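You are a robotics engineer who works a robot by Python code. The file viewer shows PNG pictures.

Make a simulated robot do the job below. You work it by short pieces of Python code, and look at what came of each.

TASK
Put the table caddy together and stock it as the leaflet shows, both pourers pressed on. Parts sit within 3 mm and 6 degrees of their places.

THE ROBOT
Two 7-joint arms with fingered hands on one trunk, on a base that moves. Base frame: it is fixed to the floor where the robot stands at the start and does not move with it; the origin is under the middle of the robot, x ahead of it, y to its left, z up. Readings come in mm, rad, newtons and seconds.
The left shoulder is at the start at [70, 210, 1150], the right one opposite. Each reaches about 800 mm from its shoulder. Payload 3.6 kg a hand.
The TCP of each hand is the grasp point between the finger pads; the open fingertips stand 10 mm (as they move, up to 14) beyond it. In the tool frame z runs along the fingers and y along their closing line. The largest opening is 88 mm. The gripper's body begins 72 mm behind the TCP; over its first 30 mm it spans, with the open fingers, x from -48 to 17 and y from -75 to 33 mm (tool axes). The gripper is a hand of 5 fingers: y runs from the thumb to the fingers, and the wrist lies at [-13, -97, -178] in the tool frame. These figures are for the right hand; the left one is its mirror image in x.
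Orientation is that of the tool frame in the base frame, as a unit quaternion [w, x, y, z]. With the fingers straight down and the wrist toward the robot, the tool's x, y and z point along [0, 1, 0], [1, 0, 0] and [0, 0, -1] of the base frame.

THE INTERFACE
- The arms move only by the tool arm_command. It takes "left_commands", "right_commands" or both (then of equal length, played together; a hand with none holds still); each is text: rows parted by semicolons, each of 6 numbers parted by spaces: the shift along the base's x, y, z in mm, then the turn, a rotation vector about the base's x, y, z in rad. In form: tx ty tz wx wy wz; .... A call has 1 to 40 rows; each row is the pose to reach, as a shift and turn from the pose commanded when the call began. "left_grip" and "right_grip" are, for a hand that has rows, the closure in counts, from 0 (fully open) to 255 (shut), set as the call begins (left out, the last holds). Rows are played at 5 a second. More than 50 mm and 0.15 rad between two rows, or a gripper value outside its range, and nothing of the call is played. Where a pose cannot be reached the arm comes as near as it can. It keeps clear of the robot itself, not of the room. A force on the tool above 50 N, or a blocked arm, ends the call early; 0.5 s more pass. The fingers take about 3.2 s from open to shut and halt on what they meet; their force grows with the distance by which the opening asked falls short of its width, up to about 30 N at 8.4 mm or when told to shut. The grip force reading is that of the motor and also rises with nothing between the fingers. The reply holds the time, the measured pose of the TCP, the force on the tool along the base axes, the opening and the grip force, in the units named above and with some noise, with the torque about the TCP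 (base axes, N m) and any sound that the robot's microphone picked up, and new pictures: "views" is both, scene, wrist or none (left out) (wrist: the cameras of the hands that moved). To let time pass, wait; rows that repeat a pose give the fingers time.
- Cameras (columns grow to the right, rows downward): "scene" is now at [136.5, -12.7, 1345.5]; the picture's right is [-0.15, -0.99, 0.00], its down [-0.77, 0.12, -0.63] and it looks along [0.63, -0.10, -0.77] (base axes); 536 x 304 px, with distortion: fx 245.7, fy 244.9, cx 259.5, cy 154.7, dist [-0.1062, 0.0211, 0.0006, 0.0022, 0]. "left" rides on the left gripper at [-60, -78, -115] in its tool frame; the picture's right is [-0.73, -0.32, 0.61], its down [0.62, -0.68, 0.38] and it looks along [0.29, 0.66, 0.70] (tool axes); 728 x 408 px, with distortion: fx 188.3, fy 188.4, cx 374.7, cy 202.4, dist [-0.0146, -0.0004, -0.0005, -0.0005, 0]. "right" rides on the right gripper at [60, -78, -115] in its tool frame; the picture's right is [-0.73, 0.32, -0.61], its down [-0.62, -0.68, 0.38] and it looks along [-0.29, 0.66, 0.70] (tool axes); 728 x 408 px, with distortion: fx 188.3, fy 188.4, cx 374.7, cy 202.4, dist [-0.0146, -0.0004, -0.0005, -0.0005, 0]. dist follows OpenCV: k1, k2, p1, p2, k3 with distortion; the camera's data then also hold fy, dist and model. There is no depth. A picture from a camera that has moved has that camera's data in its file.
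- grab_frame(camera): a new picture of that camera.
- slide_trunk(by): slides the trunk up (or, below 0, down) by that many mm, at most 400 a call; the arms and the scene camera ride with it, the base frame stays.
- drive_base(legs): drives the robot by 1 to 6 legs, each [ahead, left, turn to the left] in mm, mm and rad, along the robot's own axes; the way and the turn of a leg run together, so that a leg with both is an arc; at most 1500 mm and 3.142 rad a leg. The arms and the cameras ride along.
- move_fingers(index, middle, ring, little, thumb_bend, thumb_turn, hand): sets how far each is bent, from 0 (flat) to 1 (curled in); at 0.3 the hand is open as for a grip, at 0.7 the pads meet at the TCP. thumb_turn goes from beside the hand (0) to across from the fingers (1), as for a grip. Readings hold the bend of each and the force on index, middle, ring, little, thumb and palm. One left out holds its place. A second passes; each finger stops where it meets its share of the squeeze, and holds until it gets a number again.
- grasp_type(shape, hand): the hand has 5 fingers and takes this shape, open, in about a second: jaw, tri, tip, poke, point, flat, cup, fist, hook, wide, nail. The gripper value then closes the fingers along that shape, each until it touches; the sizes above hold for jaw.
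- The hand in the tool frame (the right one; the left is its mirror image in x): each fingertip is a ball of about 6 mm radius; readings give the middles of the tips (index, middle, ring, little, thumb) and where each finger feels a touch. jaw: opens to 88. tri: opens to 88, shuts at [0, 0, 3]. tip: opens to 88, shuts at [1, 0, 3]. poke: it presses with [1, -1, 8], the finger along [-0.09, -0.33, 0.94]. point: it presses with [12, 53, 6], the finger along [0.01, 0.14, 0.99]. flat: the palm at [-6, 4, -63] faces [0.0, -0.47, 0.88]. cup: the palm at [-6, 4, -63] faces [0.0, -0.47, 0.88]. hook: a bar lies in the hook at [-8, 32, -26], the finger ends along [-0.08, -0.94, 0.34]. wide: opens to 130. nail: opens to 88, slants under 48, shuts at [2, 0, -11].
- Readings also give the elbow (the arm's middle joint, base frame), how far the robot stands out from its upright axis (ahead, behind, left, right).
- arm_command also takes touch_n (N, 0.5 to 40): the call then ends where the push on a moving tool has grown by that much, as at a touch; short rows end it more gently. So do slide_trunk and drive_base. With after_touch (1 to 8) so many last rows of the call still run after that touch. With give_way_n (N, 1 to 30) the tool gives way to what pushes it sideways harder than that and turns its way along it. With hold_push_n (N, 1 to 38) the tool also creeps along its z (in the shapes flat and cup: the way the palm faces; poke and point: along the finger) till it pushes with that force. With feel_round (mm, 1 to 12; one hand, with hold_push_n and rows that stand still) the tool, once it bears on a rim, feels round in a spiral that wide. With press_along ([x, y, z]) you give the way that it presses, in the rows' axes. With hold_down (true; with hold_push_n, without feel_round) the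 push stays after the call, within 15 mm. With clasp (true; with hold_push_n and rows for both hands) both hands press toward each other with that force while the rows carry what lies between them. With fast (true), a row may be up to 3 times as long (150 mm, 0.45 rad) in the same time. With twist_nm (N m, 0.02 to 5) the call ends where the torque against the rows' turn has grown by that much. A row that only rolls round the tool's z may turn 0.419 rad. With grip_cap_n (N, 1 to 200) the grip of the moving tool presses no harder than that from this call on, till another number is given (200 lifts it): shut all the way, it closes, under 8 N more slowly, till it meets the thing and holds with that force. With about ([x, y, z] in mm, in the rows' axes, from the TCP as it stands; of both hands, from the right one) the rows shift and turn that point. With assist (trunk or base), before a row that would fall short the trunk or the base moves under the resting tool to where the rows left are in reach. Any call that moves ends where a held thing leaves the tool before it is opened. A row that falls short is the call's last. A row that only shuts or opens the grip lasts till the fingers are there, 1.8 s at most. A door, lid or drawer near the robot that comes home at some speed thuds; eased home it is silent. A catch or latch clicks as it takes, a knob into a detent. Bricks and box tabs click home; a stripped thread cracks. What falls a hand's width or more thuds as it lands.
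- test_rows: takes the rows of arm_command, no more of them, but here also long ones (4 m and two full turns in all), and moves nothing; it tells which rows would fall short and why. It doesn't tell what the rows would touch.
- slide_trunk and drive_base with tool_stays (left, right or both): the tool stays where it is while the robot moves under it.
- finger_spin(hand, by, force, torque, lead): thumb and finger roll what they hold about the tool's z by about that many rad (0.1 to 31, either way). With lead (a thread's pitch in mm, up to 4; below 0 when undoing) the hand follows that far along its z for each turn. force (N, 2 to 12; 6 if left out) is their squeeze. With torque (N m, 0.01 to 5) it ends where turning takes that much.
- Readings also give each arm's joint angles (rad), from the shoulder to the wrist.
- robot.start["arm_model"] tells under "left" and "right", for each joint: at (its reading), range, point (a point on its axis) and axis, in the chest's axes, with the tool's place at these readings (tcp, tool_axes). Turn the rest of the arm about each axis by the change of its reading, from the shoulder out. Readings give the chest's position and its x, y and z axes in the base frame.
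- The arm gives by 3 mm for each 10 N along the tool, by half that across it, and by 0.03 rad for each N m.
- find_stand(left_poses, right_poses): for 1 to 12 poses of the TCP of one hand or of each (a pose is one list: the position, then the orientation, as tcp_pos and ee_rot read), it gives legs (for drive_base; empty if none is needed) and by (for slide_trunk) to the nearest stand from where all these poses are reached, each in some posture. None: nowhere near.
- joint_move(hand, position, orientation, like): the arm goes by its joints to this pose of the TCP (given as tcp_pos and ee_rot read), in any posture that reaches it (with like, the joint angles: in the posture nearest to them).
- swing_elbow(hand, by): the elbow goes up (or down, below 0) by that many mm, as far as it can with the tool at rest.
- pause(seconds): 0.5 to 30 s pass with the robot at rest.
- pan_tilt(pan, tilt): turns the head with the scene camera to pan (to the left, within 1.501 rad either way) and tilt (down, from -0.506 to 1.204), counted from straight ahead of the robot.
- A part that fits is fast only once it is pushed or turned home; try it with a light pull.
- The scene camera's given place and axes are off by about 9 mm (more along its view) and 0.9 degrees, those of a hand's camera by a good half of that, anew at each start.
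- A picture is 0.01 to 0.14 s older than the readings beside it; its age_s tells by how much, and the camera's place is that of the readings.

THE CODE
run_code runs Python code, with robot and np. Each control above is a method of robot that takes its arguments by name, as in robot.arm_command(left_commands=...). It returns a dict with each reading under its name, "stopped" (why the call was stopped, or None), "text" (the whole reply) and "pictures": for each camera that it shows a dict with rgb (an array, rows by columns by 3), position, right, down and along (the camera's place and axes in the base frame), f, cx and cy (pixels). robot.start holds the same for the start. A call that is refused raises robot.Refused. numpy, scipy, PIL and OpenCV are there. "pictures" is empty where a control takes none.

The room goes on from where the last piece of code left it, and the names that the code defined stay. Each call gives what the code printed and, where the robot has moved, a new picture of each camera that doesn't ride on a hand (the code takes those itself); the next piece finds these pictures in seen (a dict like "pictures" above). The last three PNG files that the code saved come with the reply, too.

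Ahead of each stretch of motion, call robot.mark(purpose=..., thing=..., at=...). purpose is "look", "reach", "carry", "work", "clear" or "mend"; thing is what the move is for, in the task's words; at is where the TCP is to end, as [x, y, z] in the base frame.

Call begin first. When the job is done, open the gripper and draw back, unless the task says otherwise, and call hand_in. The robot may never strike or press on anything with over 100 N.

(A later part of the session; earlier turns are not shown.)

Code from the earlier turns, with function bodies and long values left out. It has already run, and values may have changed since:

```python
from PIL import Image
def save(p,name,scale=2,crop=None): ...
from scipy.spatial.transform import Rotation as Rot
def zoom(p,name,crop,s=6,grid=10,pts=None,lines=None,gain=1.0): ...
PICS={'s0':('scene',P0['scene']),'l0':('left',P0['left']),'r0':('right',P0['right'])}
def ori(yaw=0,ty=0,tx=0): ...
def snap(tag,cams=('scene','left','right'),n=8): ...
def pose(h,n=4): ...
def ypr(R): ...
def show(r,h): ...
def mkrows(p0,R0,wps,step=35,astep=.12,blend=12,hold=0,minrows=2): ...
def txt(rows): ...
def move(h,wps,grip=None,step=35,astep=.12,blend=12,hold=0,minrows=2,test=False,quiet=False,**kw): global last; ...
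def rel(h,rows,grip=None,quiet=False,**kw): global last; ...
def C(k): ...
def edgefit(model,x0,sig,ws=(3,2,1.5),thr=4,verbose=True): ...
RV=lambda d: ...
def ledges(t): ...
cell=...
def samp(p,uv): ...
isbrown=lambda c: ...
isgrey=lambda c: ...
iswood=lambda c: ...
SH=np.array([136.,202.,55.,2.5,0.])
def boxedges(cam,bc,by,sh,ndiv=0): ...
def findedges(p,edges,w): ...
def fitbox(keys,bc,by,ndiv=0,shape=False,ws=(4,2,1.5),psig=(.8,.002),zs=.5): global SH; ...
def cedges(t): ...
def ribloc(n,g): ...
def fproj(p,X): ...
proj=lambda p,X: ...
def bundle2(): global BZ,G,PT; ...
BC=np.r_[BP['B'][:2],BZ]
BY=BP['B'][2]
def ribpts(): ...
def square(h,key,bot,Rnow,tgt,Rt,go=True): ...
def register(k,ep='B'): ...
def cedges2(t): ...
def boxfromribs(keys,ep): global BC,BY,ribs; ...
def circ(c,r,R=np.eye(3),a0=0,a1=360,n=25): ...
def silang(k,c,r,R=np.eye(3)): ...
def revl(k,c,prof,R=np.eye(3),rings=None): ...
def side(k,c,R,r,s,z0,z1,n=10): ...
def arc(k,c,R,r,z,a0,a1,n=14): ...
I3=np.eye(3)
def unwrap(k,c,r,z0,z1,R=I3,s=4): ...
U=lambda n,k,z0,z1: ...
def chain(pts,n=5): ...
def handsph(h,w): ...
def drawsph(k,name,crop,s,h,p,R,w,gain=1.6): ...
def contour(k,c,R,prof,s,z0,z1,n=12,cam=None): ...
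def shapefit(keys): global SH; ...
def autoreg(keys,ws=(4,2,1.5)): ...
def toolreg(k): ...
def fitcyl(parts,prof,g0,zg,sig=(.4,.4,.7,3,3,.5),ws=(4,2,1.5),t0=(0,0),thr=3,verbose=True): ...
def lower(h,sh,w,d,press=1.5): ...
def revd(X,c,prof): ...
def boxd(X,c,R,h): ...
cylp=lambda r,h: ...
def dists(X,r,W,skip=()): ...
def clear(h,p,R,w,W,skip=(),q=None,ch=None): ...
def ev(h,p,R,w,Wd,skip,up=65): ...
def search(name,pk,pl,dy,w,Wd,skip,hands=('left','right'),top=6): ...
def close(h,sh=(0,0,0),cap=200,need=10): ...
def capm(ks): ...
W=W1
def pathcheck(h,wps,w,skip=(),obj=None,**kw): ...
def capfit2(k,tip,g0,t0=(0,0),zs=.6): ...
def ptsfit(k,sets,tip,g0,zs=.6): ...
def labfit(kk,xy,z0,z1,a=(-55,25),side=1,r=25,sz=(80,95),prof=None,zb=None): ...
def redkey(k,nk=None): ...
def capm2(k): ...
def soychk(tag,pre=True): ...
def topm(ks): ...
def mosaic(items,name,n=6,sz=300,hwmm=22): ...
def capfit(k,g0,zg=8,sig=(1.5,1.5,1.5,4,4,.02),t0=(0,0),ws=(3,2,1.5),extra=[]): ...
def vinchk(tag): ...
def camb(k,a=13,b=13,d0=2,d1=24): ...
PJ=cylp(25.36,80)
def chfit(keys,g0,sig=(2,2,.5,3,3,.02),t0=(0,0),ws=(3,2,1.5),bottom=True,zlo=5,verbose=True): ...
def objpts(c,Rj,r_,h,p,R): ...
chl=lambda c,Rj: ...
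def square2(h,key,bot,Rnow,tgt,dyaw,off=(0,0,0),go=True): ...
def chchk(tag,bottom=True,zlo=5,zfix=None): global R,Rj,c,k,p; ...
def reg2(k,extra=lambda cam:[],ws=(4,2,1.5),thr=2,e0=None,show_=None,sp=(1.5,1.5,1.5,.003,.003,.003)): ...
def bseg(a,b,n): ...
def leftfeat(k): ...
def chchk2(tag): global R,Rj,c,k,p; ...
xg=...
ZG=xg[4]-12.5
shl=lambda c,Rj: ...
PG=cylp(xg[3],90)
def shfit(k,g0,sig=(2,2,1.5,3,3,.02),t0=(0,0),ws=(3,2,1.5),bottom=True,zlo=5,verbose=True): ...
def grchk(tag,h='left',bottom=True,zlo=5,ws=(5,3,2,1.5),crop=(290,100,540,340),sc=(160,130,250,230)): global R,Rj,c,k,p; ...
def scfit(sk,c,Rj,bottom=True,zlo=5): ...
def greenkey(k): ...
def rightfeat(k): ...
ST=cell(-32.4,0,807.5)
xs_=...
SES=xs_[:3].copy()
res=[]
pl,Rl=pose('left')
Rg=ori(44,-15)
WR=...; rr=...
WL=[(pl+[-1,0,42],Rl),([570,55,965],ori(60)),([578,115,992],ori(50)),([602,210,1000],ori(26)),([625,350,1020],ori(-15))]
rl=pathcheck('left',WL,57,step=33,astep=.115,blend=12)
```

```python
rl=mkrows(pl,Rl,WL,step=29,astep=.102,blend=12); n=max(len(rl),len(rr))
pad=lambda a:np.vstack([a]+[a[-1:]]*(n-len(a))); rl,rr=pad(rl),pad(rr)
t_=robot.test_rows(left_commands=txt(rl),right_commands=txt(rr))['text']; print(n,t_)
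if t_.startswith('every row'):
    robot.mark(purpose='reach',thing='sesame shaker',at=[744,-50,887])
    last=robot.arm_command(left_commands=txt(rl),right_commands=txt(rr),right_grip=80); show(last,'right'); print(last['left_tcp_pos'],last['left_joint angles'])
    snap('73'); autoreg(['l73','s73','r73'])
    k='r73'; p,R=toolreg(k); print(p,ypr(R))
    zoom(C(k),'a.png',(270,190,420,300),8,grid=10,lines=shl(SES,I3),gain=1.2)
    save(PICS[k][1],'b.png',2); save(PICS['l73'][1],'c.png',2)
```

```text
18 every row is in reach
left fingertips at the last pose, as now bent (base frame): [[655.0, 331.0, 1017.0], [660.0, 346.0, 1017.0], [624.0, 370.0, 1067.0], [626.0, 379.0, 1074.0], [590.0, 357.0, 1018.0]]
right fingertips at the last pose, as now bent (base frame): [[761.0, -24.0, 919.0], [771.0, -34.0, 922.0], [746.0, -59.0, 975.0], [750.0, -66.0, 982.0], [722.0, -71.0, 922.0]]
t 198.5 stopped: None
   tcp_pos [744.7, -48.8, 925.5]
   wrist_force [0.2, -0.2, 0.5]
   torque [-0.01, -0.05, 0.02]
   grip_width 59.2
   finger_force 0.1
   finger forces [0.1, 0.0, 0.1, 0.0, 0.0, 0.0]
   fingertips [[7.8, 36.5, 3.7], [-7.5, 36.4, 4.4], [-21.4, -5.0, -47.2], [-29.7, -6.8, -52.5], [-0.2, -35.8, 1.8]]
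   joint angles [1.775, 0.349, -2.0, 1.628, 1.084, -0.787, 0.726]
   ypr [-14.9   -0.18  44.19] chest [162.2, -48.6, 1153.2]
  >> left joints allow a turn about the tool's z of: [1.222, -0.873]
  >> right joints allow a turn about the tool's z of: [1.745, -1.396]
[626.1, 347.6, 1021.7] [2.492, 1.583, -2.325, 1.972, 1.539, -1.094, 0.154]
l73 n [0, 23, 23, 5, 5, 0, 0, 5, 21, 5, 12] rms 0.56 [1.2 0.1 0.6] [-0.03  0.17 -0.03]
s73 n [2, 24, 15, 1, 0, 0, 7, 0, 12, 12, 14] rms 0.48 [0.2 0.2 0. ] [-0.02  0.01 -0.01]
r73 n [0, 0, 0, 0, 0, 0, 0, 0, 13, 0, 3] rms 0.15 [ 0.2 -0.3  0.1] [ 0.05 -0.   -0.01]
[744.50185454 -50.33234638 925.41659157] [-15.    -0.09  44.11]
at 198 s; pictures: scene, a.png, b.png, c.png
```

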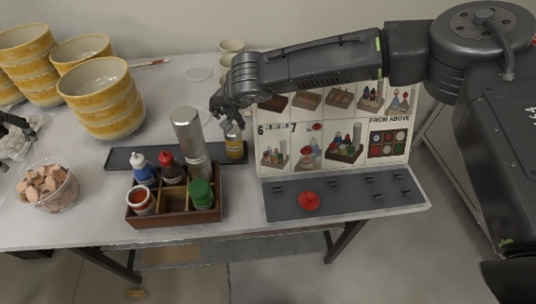

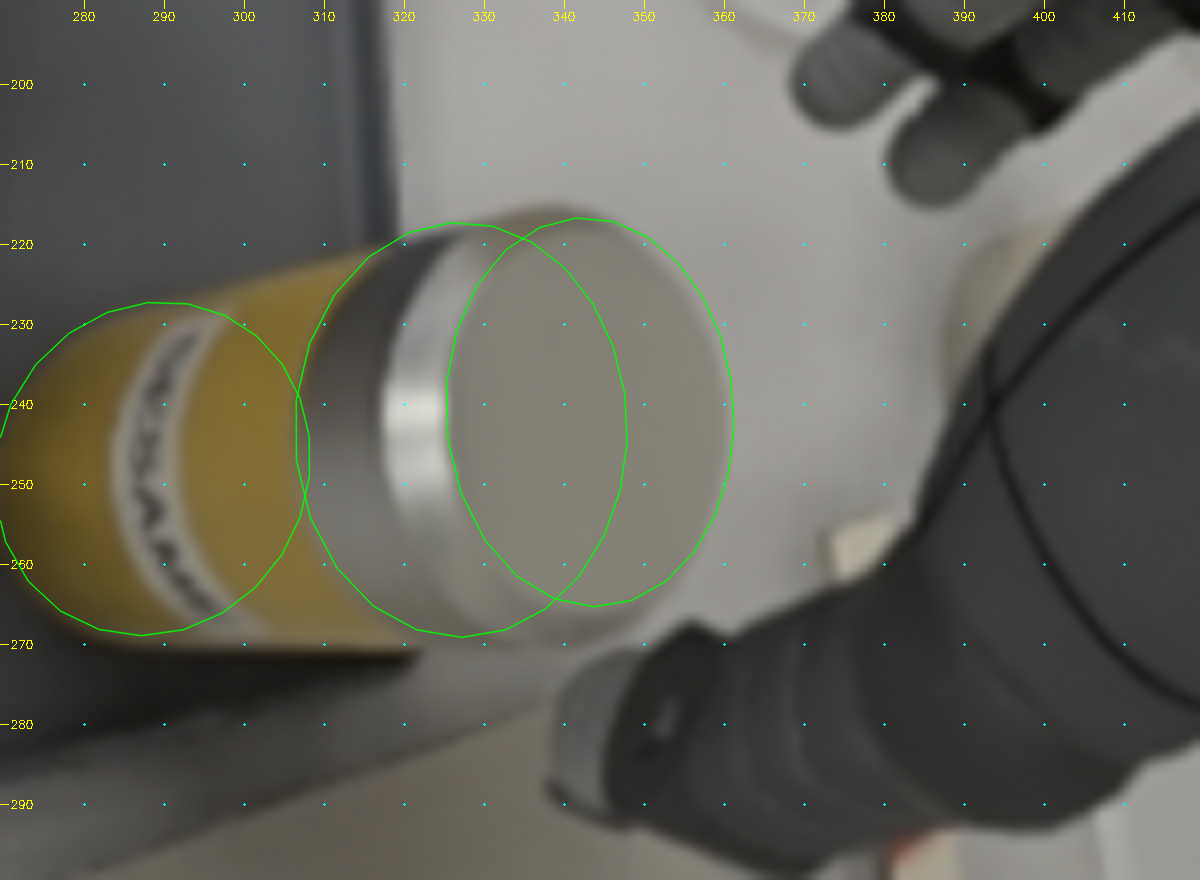

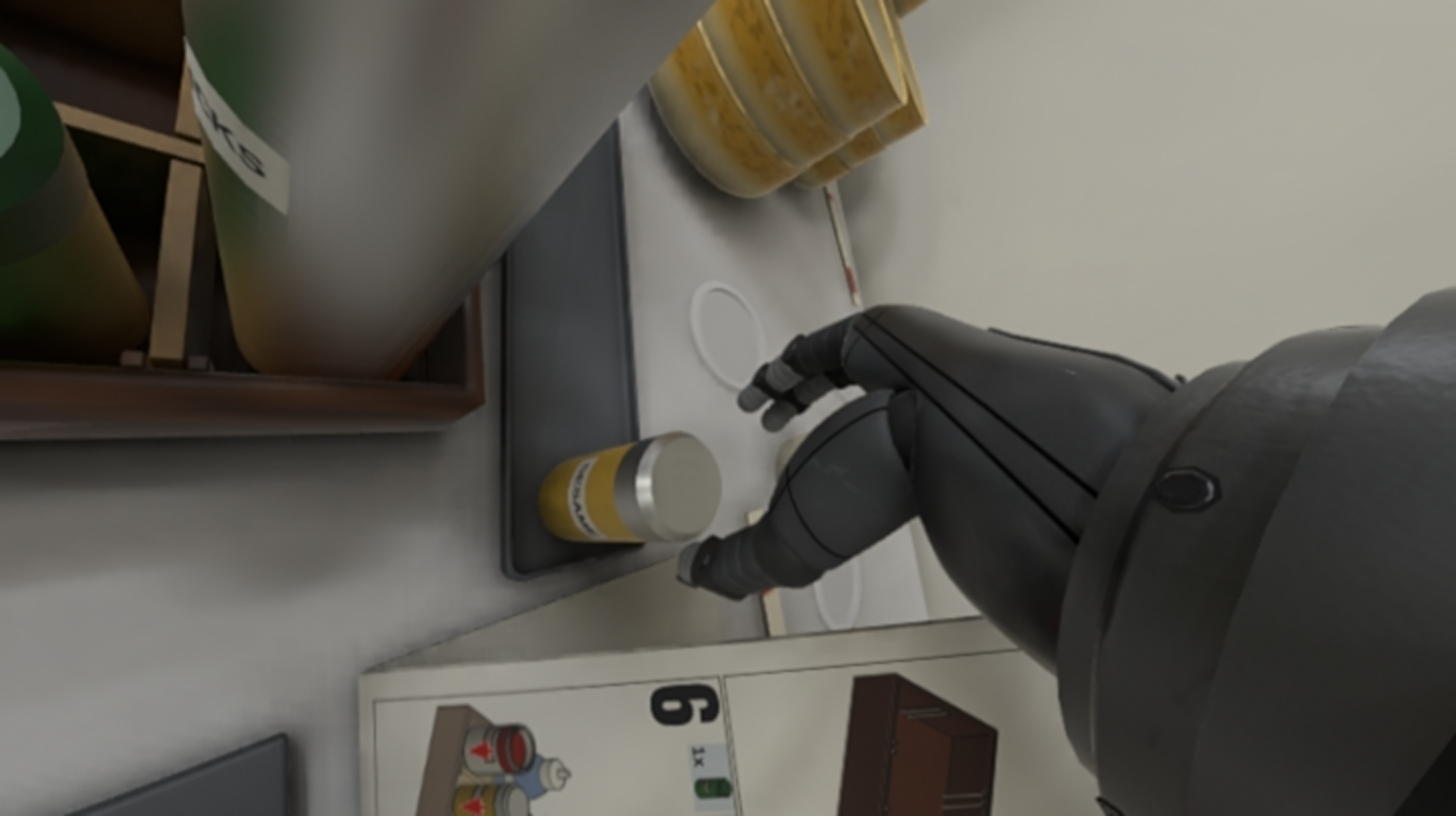

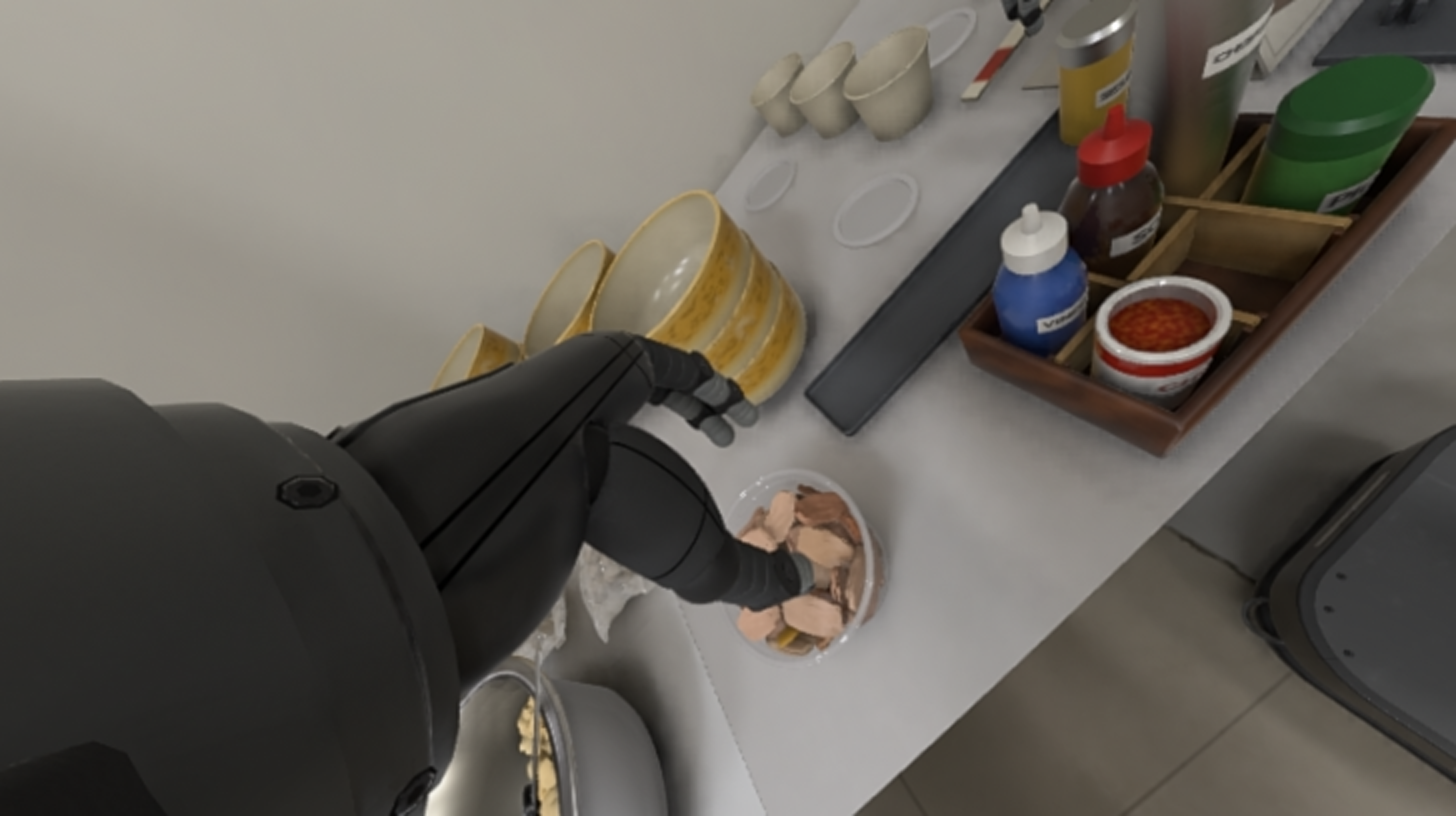

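```python
c,Rj=shfit(k,SES+[0,0,ZG],sig=(2,2,1.5,.05,.05,.02))
tg=c+[0,0,ZG]-R@[0,-.3,2.8]; sh=tg-p; print(sh,ev('right',tg,R,60,W,('ses',),up=30))
rel('right',[sh*[.6,.6,.17],sh*[1,1,.45],sh*[1,1,.72],sh*[1,1,.91],sh],quiet=True); print(last['right_wrist_force'],last['right_finger forces'])
snap('74',('right',)); k='r74'; p,R=toolreg(k)
c,Rj=shfit(k,p+R@[0,-.3,2.8],sig=(2,2,1.5,.05,.05,.02),ws=(4,3,2,1.5)); d=c+[0,0,ZG]-(p+R@[0,-.3,2.8]); print(d)
close('right',np.clip(d,-2,2),cap=16,need=8)
snap('75',('right',)); k='r75'; p,R=toolreg(k)
c,Rj=shfit(k,p+R@[0,-.3,2.8]); print(R.T@(c+Rj@[0,0,ZG]-p))
zoom(C(k),'a.png',(255,190,415,290),8,grid=0,lines=shl(c,Rj),gain=1.3)
Image.fromarray(np.vstack([unwrap(k,c,23.5,20,66,Rj,s=4)])).save('c.png')
obj=objpts(c,Rj,23.4,92,p,R); bt=R.T@(c-p)
Rt=ori(42,-15); tg=cell(-32.4,0,BZ+14)-Rt@bt-[1,0,0]; print(tg)
wps=[(p+[-2,0,55],R),([715,-55,975],ori(46,-15)),([650,-62,990],ori(46,-15)),([585,-45,1000],ori(44,-15)),([568,30,1003],Rt),([578,92,1003],Rt),(tg+[0,0,25],Rt),(tg,Rt)]
rows=pathcheck('right',wps,42,skip=('ses',),obj=obj,step=30,astep=.12,blend=12)
```

```text
r73 n9 0.20/0.15 | r73 n10 -0.23/0.06 | r73 n12 0.19/0.34 | r73 n14 0.05/0.14 | r73 n14 0.09/0.08
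x [744.05 -51.18 884.36  -0.01  -0.01   0.  ] 
sd [0.27 0.09 0.45 0.05 0.05 0.02]
[ -0.7361027   -0.14179303 -38.35462852] ((np.float64(15.7), 'leaf'), np.float64(0.46))
[-0.1, 0.1, 0.9] [0.1, 0.1, 0.1, 0.0, 0.0, 0.1]
r74 n10 0.04/0.17 | r74 n10 -0.07/0.05 | r74 n12 -0.13/0.37 | r74 n14 0.11/0.30 | r74 n14 0.04/0.11
x [743.79 -50.26 884.22  -0.02   0.     0.  ] 
sd [0.24 0.08 0.29 0.05 0.05 0.02]
[-0.0002826   0.25807748  1.46189132]
t 201.5 stopped: None
   tcp_pos [742.9, -51.0, 887.2]
   wrist_force [0.2, 0.4, -0.2]
   torque [0.02, -0.01, -0.02]
   grip_width 37.5
   finger_force 16.1
   finger forces [7.4, 8.2, 0.1, 0.0, 15.6, 0.0]
   fingertips [[7.6, 26.0, 3.8], [-7.4, 25.8, 3.5], [-21.8, -5.1, -51.2], [-30.3, -6.4, -55.1], [0.7, -27.1, 3.0]]
   joint angles [1.691, 0.339, -2.014, 1.602, 0.979, -0.764, 0.777]
   ypr [-14.9   -0.18  44.19] chest [162.3, -48.5, 1153.2]
  >> right_mean force: [0.07, -0.02, -0.22]
  >> right_touch: [[7.4, 21.7, 4.2], [-5.4, 22.3, 2.7], -, -, [-0.3, -22.8, 2.9]]
  >> right joints allow a turn about the tool's z of: [1.745, -1.571]
r75 n10 0.15/0.19 | r75 n10 -0.21/0.16 | r75 n13 0.04/0.48 | r75 n14 0.07/0.24 | r75 n14 0.05/0.09
x [745.24 -48.62 884.33  -0.41   0.28   0.  ] 
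sd [0.43 0.12 0.48 0.14 0.2  0.02]
[0.1291114  2.0986424  3.61423512]
[581.60305612  96.33604523 953.14398061]
742,-49,898 leaf:23 m0.57 | 741,-49,923 leaf:23 m0.51 | 733,-51,950 leaf:22 m0.45 | 714,-54,971 obj-leaf:23 m0.42 | 687,-57,981 obj-leaf:21 m0.41 | 658,-60,987 steel:23 m0.41 | 629,-56,993 steel:18 m0.40 | 601,-48,997 steel:18 m0.32 | 582,-31,1000 steel:18 m0.30 | 575,-3,1001 steel:12 m0.34 | 570,26,1002 steel:14 m0.38 | 572,55,1002 steel:18 m0.37 | 576,83,1000 obj-green:19 m0.36 | 580,95,980 obj-green:17 m0.33 | 581,96,961 obj-chili:15 m0.31 | 581,96,953 obj-box:14 m0.31
every row is in reach
at 201 s; pictures: scene, a.png, c.png
```

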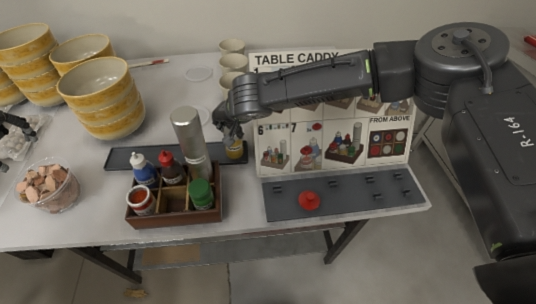

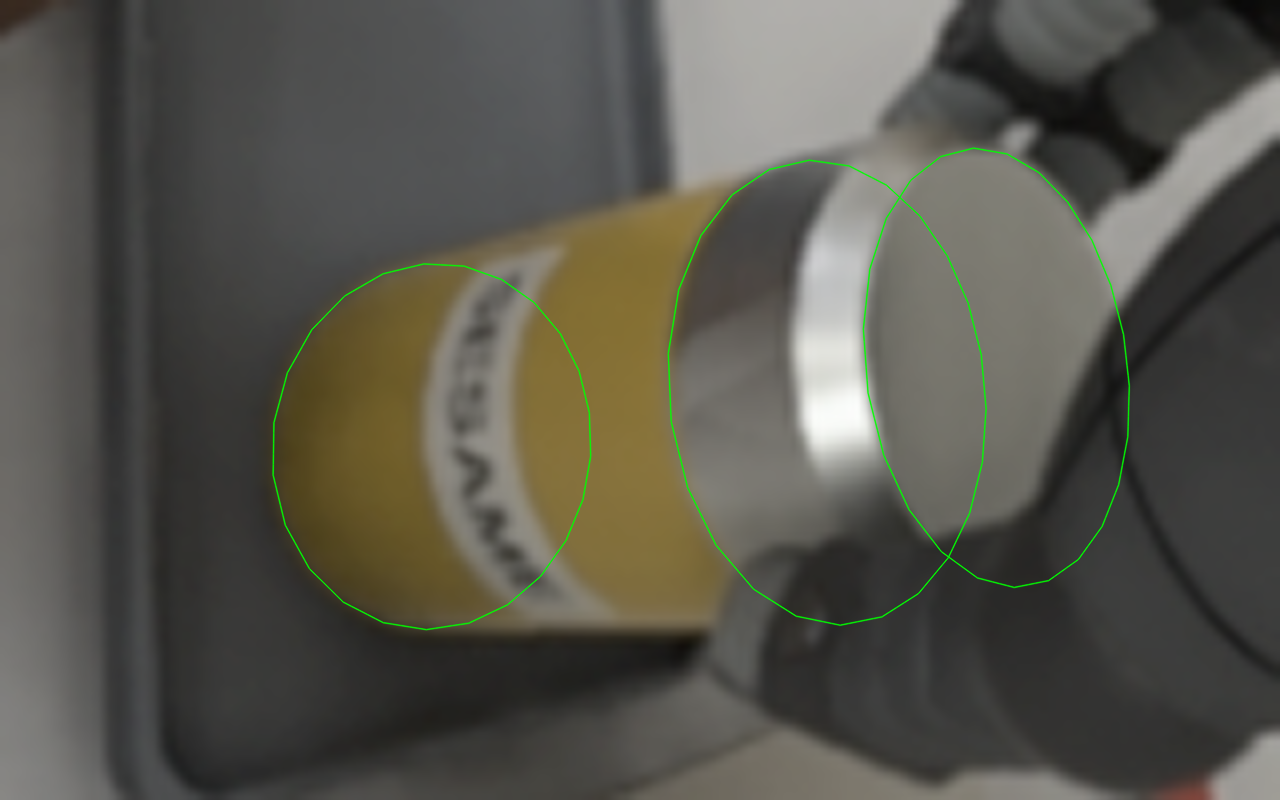

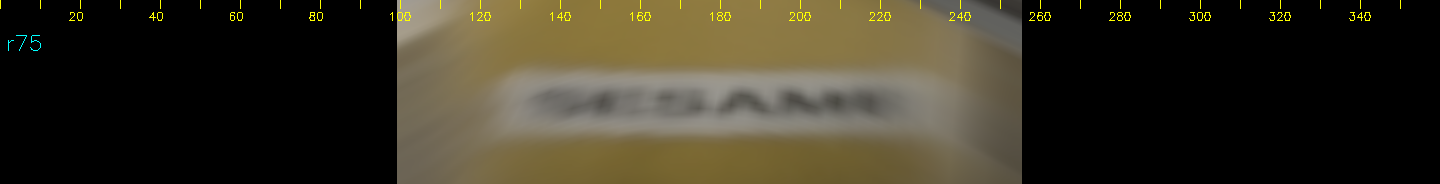

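```python
wps=[(p+[-2,0,55],R),([715,-55,975],ori(46,-15)),([650,-68,992],ori(46,-15)),([578,-54,1000],ori(44,-15)),([558,25,1003],Rt),([576,92,1003],Rt),(tg+[-1,0,25],Rt),(tg,Rt)]
rows=pathcheck('right',wps,42,skip=('ses',),obj=obj,step=30,astep=.12,blend=12)
robot.mark(purpose='carry',thing='sesame shaker',at=[584,97,891])
move('right',wps,step=30,astep=.12,blend=12)
def seschk(tag,bottom=True,zlo=5):
    global c,Rj,p,R,k
    snap(tag); k='r'+tag; lk='l'+tag; autoreg([k,'s'+tag,lk]); p,R=toolreg(k); print(p,ypr(R))
    c,Rj=shfit(k,p+R@[0,1.5,3.2],ws=(5,3,2,1.5),bottom=bottom,zlo=zlo); print('jar',c,R.T@(c+Rj@[0,0,ZG]-p),'target',ST)
    tl=np.degrees(Rot.from_matrix(Rj).as_rotvec())[:2]
    cl,Rl_=fitcyl([(lk,'side',zlo if bottom else 52,68),(lk,'arc',xg[3],xg[6],-60,60)]+([(lk,'arc',xg[3],0,-70,70)] if bottom else []),PG,c+Rj@[0,0,ZG],ZG,sig=(3,.3,.3,.02,2 if bottom else .02,.02),t0=tl,ws=(3,2,1.5)); print('left cam',cl)
    M=boxedges(C(k)['position'],BC,BY,SH,3)
    zoom(C(k),'a.png',(180,90,460,380),4,grid=0,lines=shl(c,Rj)+[m[1] for m in M if m[0]],gain=1.3)
    Image.fromarray(np.vstack([unwrap(kk,c,23.5,20,66,Rj,s=4) for kk in(k,lk,'s'+tag)])).save('b.png')
    zoom(C(lk),'c.png',(480,0,728,230),5,grid=0,gain=1.3,lines=shl(c,Rj))
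seschk('76')
```

```text
742,-49,898 leaf:23 m0.52 | 741,-49,922 leaf:23 m0.47 | 734,-50,949 leaf:22 m0.43 | 716,-54,970 obj-leaf:23 m0.42 | 691,-59,981 obj-leaf:19 m0.42 | 663,-65,988 obj-leaf:23 m0.39 | 635,-64,993 steel:26 m0.40 | 606,-59,996 steel:25 m0.32 | 581,-50,999 steel:30 m0.25 | 570,-26,1001 obj-green:23 m0.27 | 563,2,1002 obj-green:18 m0.32 | 560,30,1002 obj-green:19 m0.37 | 567,58,1002 obj-green:19 m0.37 | 574,84,1000 obj-green:18 m0.36 | 579,95,979 obj-green:17 m0.32 | 581,96,960 obj-chili:15 m0.31 | 581,96,953 obj-box:14 m0.31
every row is in reach
t 205.5 stopped: None
   tcp_pos [581.9, 96.4, 953.3]
   wrist_force [-0.5, 0.7, -1.3]
   torque [0.03, 0.01, 0.01]
   grip_width 37.2
   finger_force 16.4
   finger forces [7.3, 8.2, 0.1, 0.1, 15.6, 0.0]
   fingertips [[8.0, 25.3, 3.2], [-7.4, 25.8, 3.5], [-21.2, -5.6, -54.6], [-31.2, -5.9, -58.5], [0.7, -27.1, 3.0]]
   joint angles [1.759, -0.021, -1.794, 1.859, 0.967, -1.281, 1.23]
   ypr [-15.08  -0.29  42.08] chest [163.4, -47.2, 1152.4]
  >> right_touch: [[6.7, 22.4, 3.8], [-6.3, 22.9, 2.7], -, -, [-0.1, -23.0, 3.2]]
  >> right joints allow a turn about the tool's z of: [0.698, -1.92]
r76 n [0, 1, 16, 6, 0, 0, 7, 7, 1, 13, 7] rms 0.55 [-0.4  0.3 -0.1] [ 0.06 -0.04 -0.06]
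s76 n [0, 24, 8, 1, 0, 0, 7, 0, 4, 4, 6] rms 0.33 [ 0.1 -0.1 -0.3] [ 0.01 -0.03  0.01]
l76 n [0, 23, 24, 2, 5, 0, 0, 6, 11, 4, 1] rms 0.6 [ 0.9 -0.2 -0.1] [-0.01  0.15 -0.02]
[581.16874139  97.39312083 953.64942067] [-15.09  -0.2   41.9 ]
r76 n10 0.20/0.24 | r76 n10 -0.20/0.16 | r76 n14 -0.01/0.59 | r76 n13 0.19/0.43 | r76 n14 0.05/0.10
x [583.03  98.33 950.22  -0.46   0.13   0.01] 
sd [0.39 0.13 0.39 0.15 0.19 0.02]
jar [582.85099821  97.69826382 870.25417213] [0.37275139 2.00120201 3.46135842] target [584.36397113  96.71070848 807.5       ]
l76 n9 0.12/0.13 | l76 n10 -0.03/0.27 | l76 n12 0.14/0.24 | l76 n14 -0.12/0.11
x [581.56  97.44 951.28  -0.45  -0.44  -0.01] 
sd [0.16 0.46 0.55 0.02 0.15 0.02]
left cam [582.17231647  96.81131287 871.3232082 ]
at 205 s; pictures: scene, a.png, b.png, c.png
```

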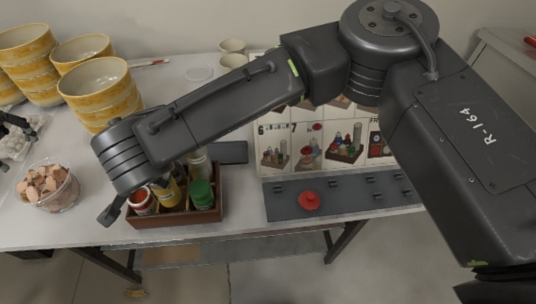

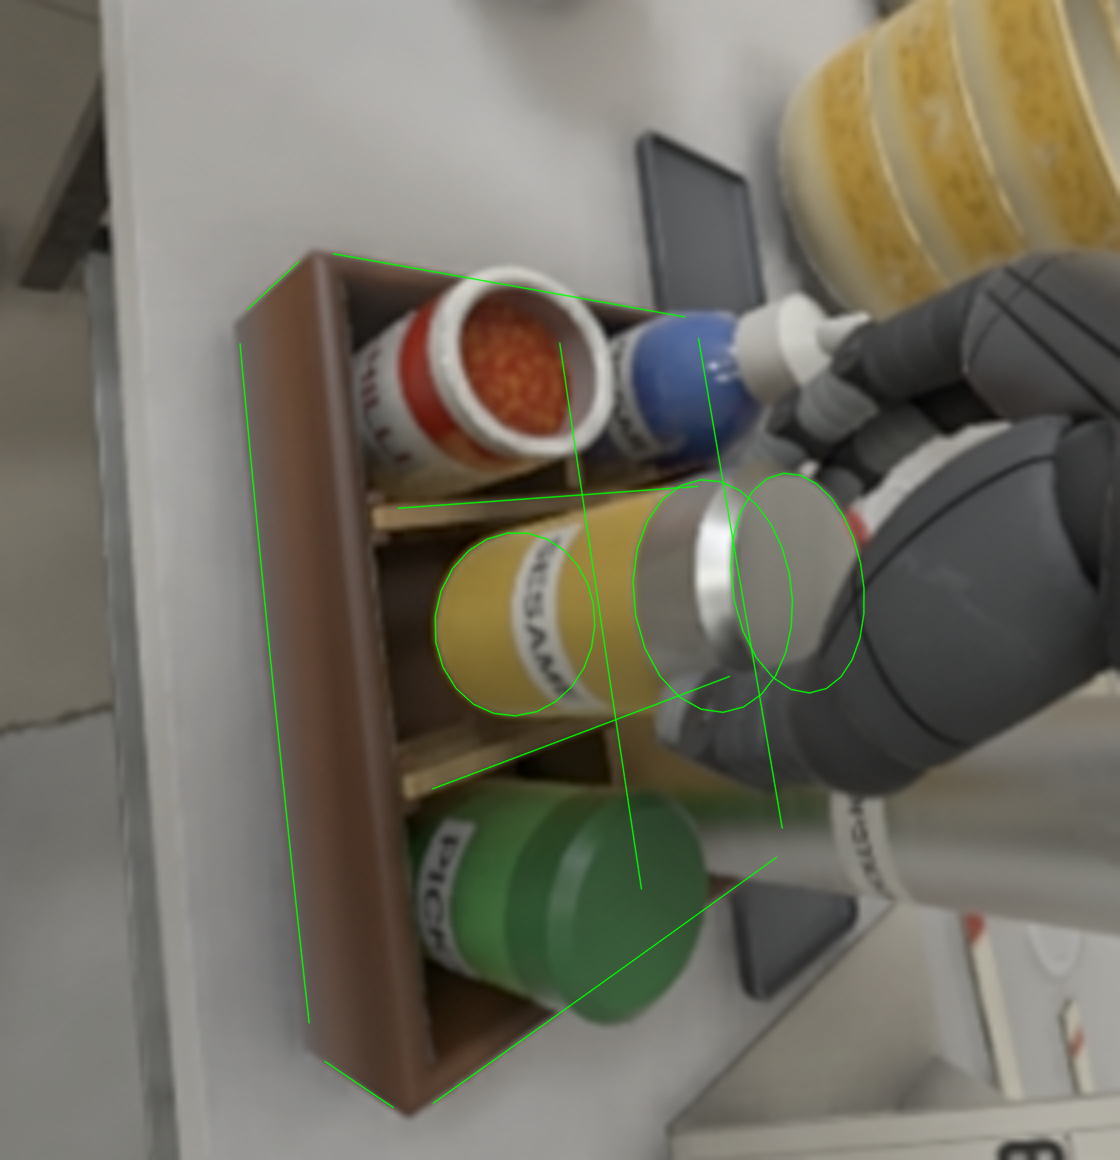

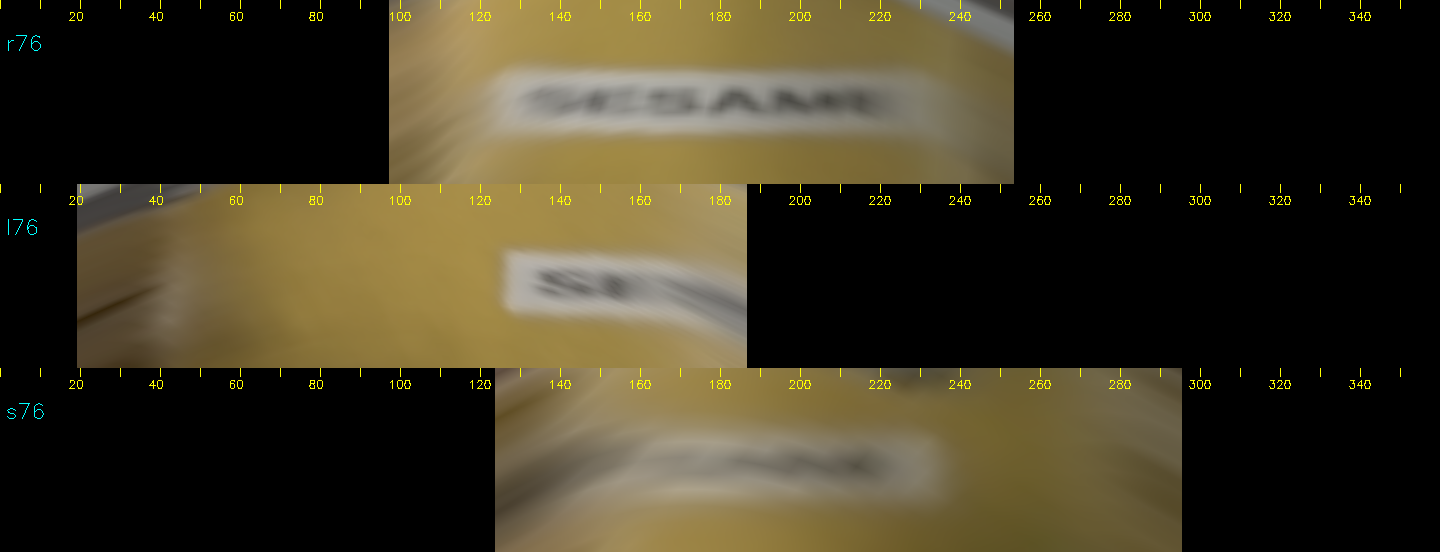

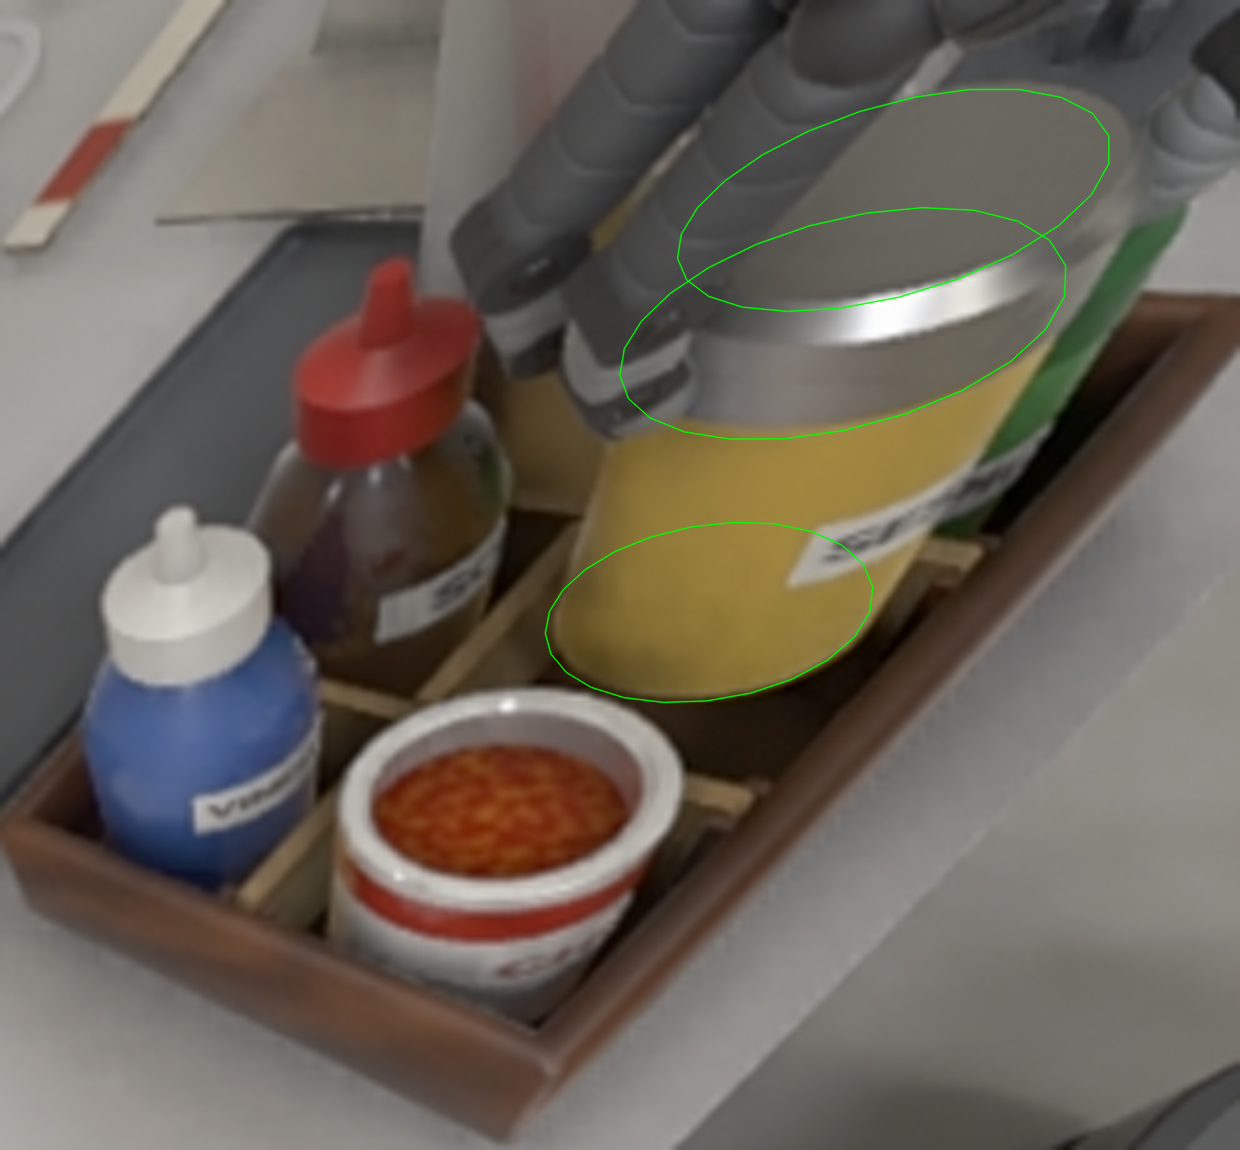

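```python
print(ev('right',ST+[0,0,83],R,42,W,('ses',)))
c76,Rj76,p76,R76=c.copy(),Rj.copy(),p.copy(),R.copy()
sh,w=square2('right',k,c,RV([-.45,-.2,0]),ST+[0,0,3.5],0,off=(-.5,-.1,.5))
d=-sh[2]
rel('right',[[sh[0]*t,sh[1]*t,-z,*(w*t)] for t,z in((.6,3),(1,10),(1,.34*d),(1,.52*d),(1,.69*d),(1,.84*d),(1,.95*d),(1,d))],quiet=True); print(last['stopped'],last['right_wrist_force'],last['right_finger forces'])
seschk('77',bottom=False,zlo=25); print('by hand',p+R@R76.T@(c76-p76))
```

```text
((np.float64(8.1), 'chili'), np.float64(0.29))
shift [  2.3   -1.54 -59.75] [0.45 0.2  0.  ]
None [0.1, 0.1, -0.7] [7.5, 7.8, 0.1, 0.0, 15.5, 0.0]
r77 n [0, 0, 9, 6, 0, 0, 7, 7, 1, 8, 3] rms 0.55 [-0.6 -0.1 -0.2] [ 0.08 -0.06 -0.04]
s77 n [0, 23, 9, 1, 0, 0, 3, 0, 1, 0, 3] rms 0.4 [-0.1 -0.1 -0.1] [ 0.01 -0.02  0.  ]
l77 n [0, 23, 24, 0, 5, 0, 0, 5, 5, 3, 1] rms 0.56 [ 1.3 -0.3  0. ] [0.02 0.11 0.01]
[583.90809772  95.17584747 892.96724486] [-14.37  -0.11  41.97]
r77 n10 0.12/0.13 | r77 n10 -0.09/0.06 | r77 n14 -0.12/0.53 | r77 n13 0.20/0.41
x [585.58  95.87 889.76   0.15   1.48   0.  ] 
sd [0.37 0.12 0.39 0.2  0.42 0.02]
jar [583.51216446  96.07834075 809.81690291] [0.21425224 1.69463438 3.26372566] target [584.36397113  96.71070848 807.5       ]
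l77 n10 0.22/0.28 | l77 n8 -0.37/1.02 | l77 n13 -0.02/0.54
x [584.6   94.68 889.88   0.15   1.48  -0.01] 
sd [0.11 0.3  0.33 0.02 0.02 0.02]
left cam [582.53547665  94.89597603 809.93926176]
by hand [584.80474557  96.16930081 809.5652086 ]
at 207 s; pictures: scene, a.png, b.png, c.png
```

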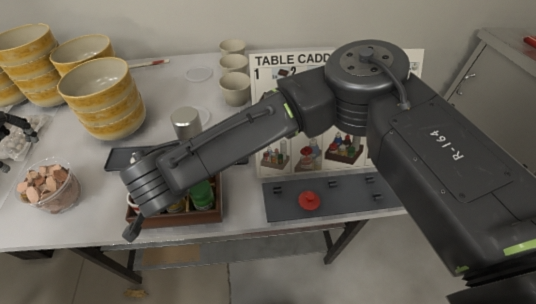

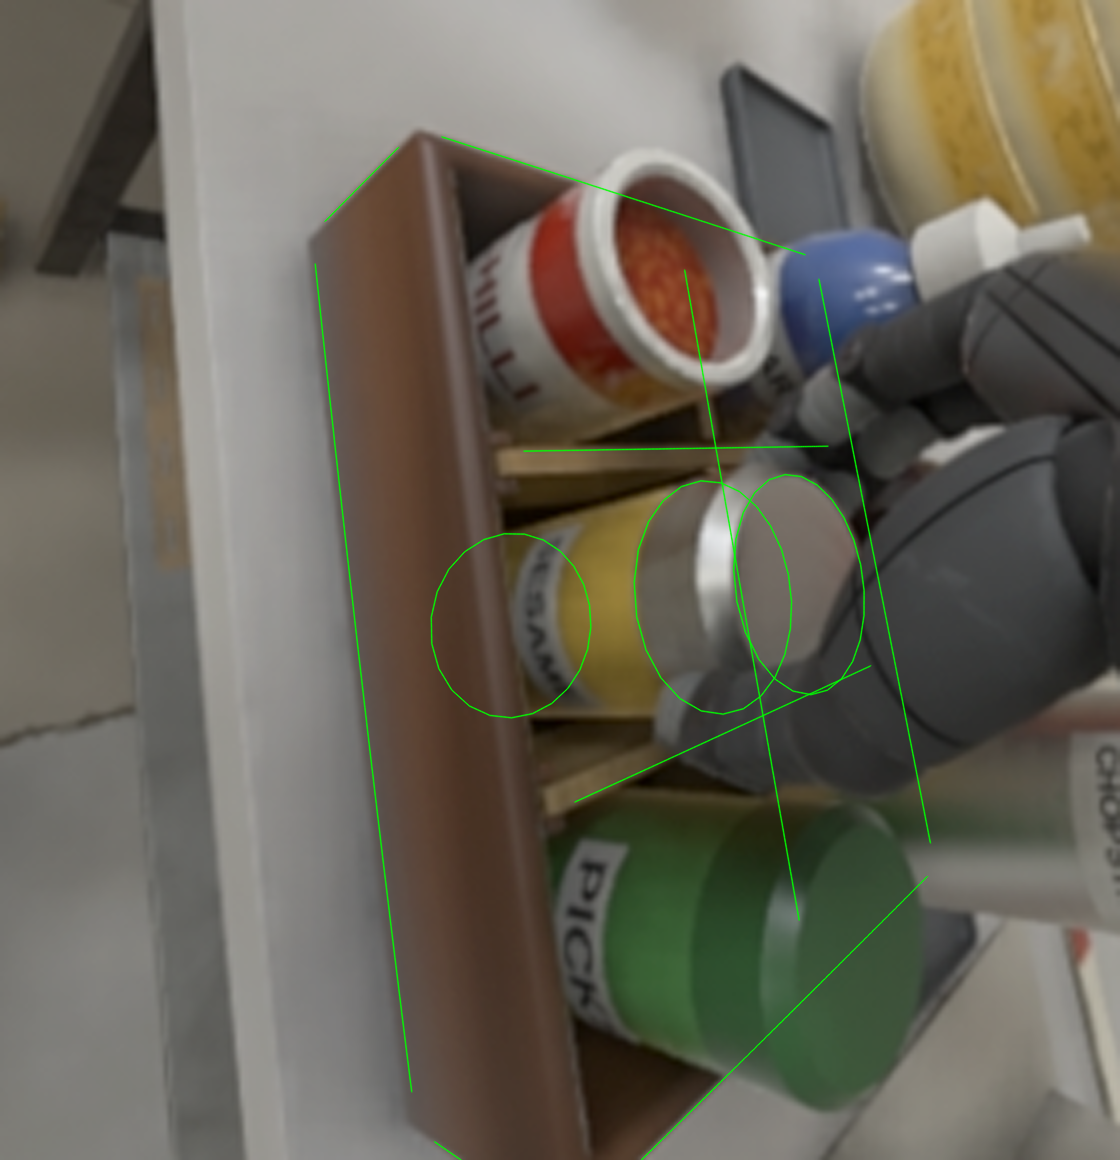

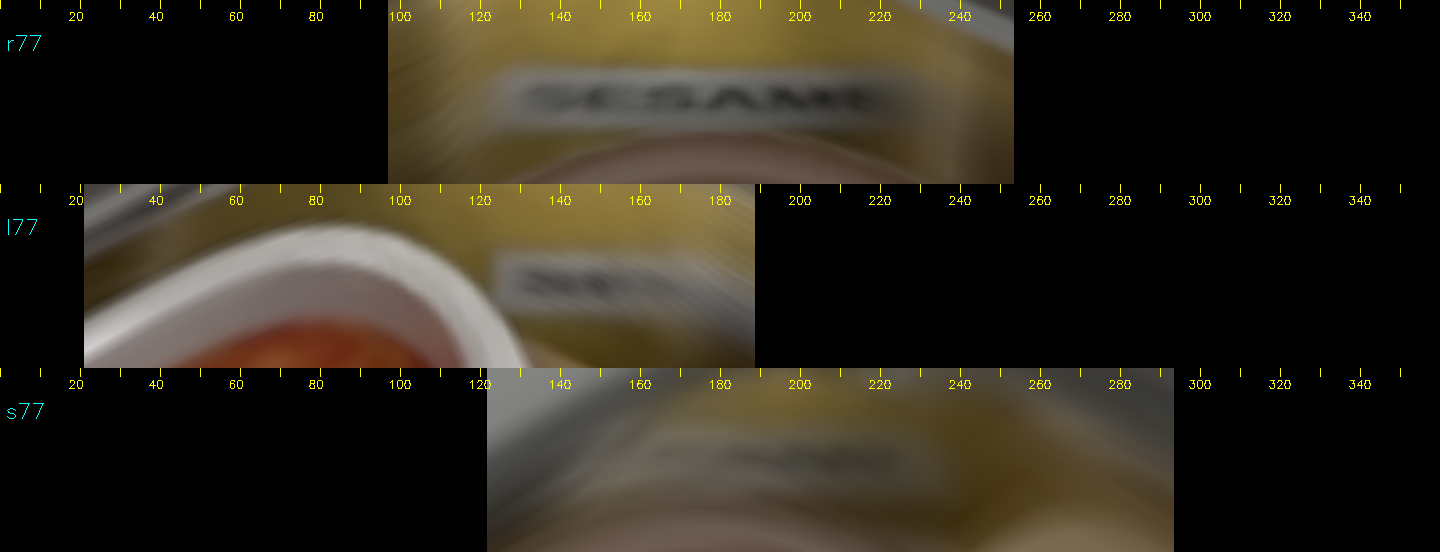

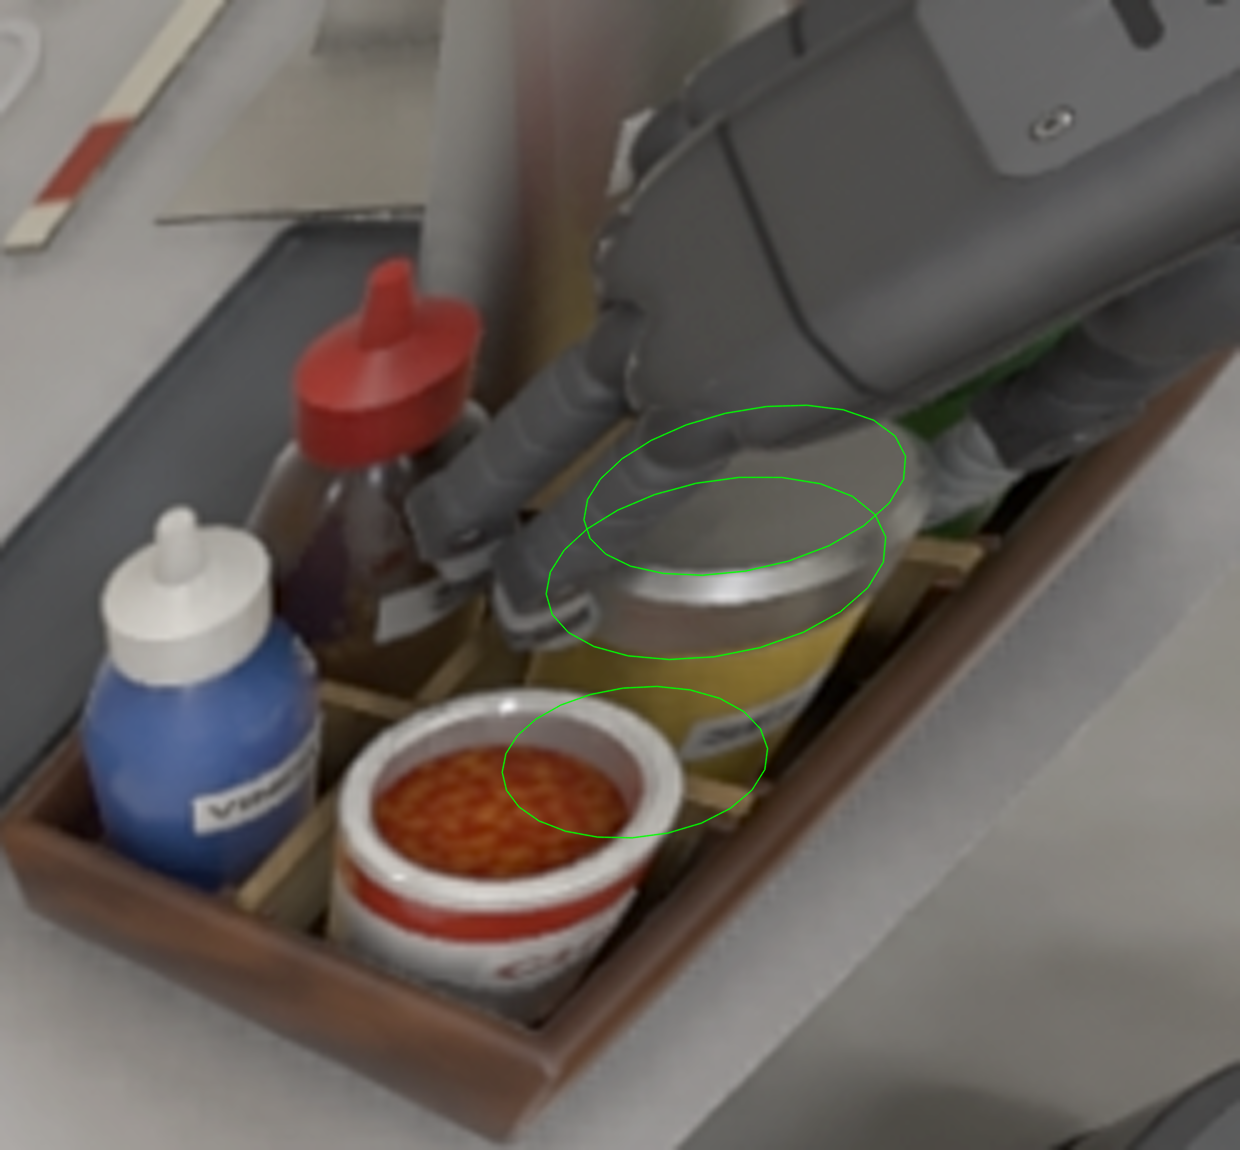

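```python
r=rel('right',[[0,.6,-2],[0,.6,-3.7]],quiet=True); print(r['right_wrist_force'])
if r['right_wrist_force'][2]<.6:
    r=rel('right',[[0,0,-1.2]],quiet=True); print(r['right_wrist_force'])
if r['right_wrist_force'][2]>=.3:
    robot.mark(purpose='clear',thing='sesame shaker',at=[578,92,935])
    r=rel('right',[[0,0,0]],grip=103,quiet=True); print(r['right_grip_width'],r['right_finger forces'],r['right_fingertips'])
seschk('78',bottom=False,zlo=25)
CHP=np.array([585.9,160.7,808.4]); GRP=np.array([583.6,31.2,807.5])
for nm,X,pf,zs,ar in(('chili',CHP,PJ,(40,72),[(25.36,58.9),(25.36,74.5)]),('green',GRP,PG,(45,82),[(xg[3],xg[6])])):
    parts=[(kk,'side',*zs) for kk in('r76','r78')]+[('l73','side',55,72)]+[(kk,'arc',*a,-60,60) for kk in('r76','r78','l73') for a in ar]
    X[:],_=fitcyl(parts,pf,X,0,sig=(2,2,1,.02,.02,.3),ws=(2,1.5,1.5),thr=2,verbose=False); print(nm,X)
Image.fromarray(np.vstack([unwrap(kk,X,r_,20,66,s=3) for X,r_ in((CHP,25.5),(GRP,23.5)) for kk in('r76','r78','l73','s73')])[:,300:1200]).save('b.png')
```

```text
[0.3, -0.3, 4.6]
53.7 [0.0, 0.0, 0.0, 0.0, 0.0, 0.1] [[7.8, 32.0, 3.6], [-8.0, 32.3, 4.4], [-21.3, -6.3, -47.5], [-31.0, -5.8, -53.0], [-0.8, -32.7, 2.7]]
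r78 n [0, 0, 9, 6, 0, 0, 7, 7, 0, 5, 3] rms 0.5 [-0.3 -0.4 -0.5] [ 0.07 -0.04 -0.02]
s78 n [0, 23, 7, 1, 0, 0, 3, 0, 0, 0, 4] rms 0.22 [-0.  -0.1 -0.1] [ 0.02 -0.02 -0.  ]
l78 n [0, 23, 23, 0, 6, 0, 0, 2, 4, 3, 1] rms 0.53 [ 0.9 -0.2 -0.1] [0.06 0.13 0.04]
[583.41632964  96.7550139  891.7431527 ] [-14.41  -0.14  41.99]
r78 n10 0.12/0.11 | r78 n10 -0.12/0.05 | r78 n14 -0.13/0.56 | r78 n13 0.18/0.36
x [584.92  97.01 888.49  -0.18   1.62   0.  ] 
sd [0.37 0.13 0.39 0.22 0.42 0.02]
jar [582.65761547  96.7617618  808.55331421] [0.02361936 1.2816407  3.35930197] target [584.36397113  96.71070848 807.5       ]
l78 n10 0.15/0.30 | l78 n8 -0.47/0.99 | l78 n14 0.03/0.38
x [583.86  95.79 888.61  -0.18   1.62  -0.01] 
sd [0.11 0.29 0.33 0.02 0.02 0.02]
left cam [581.59642319  95.53815905 808.67404564]
chili [585.3538116  161.89897967 810.67427661]
green [582.57176666  31.06409825 810.08181915]
at 211 s; pictures: scene, a.png, c.png, b.png
```

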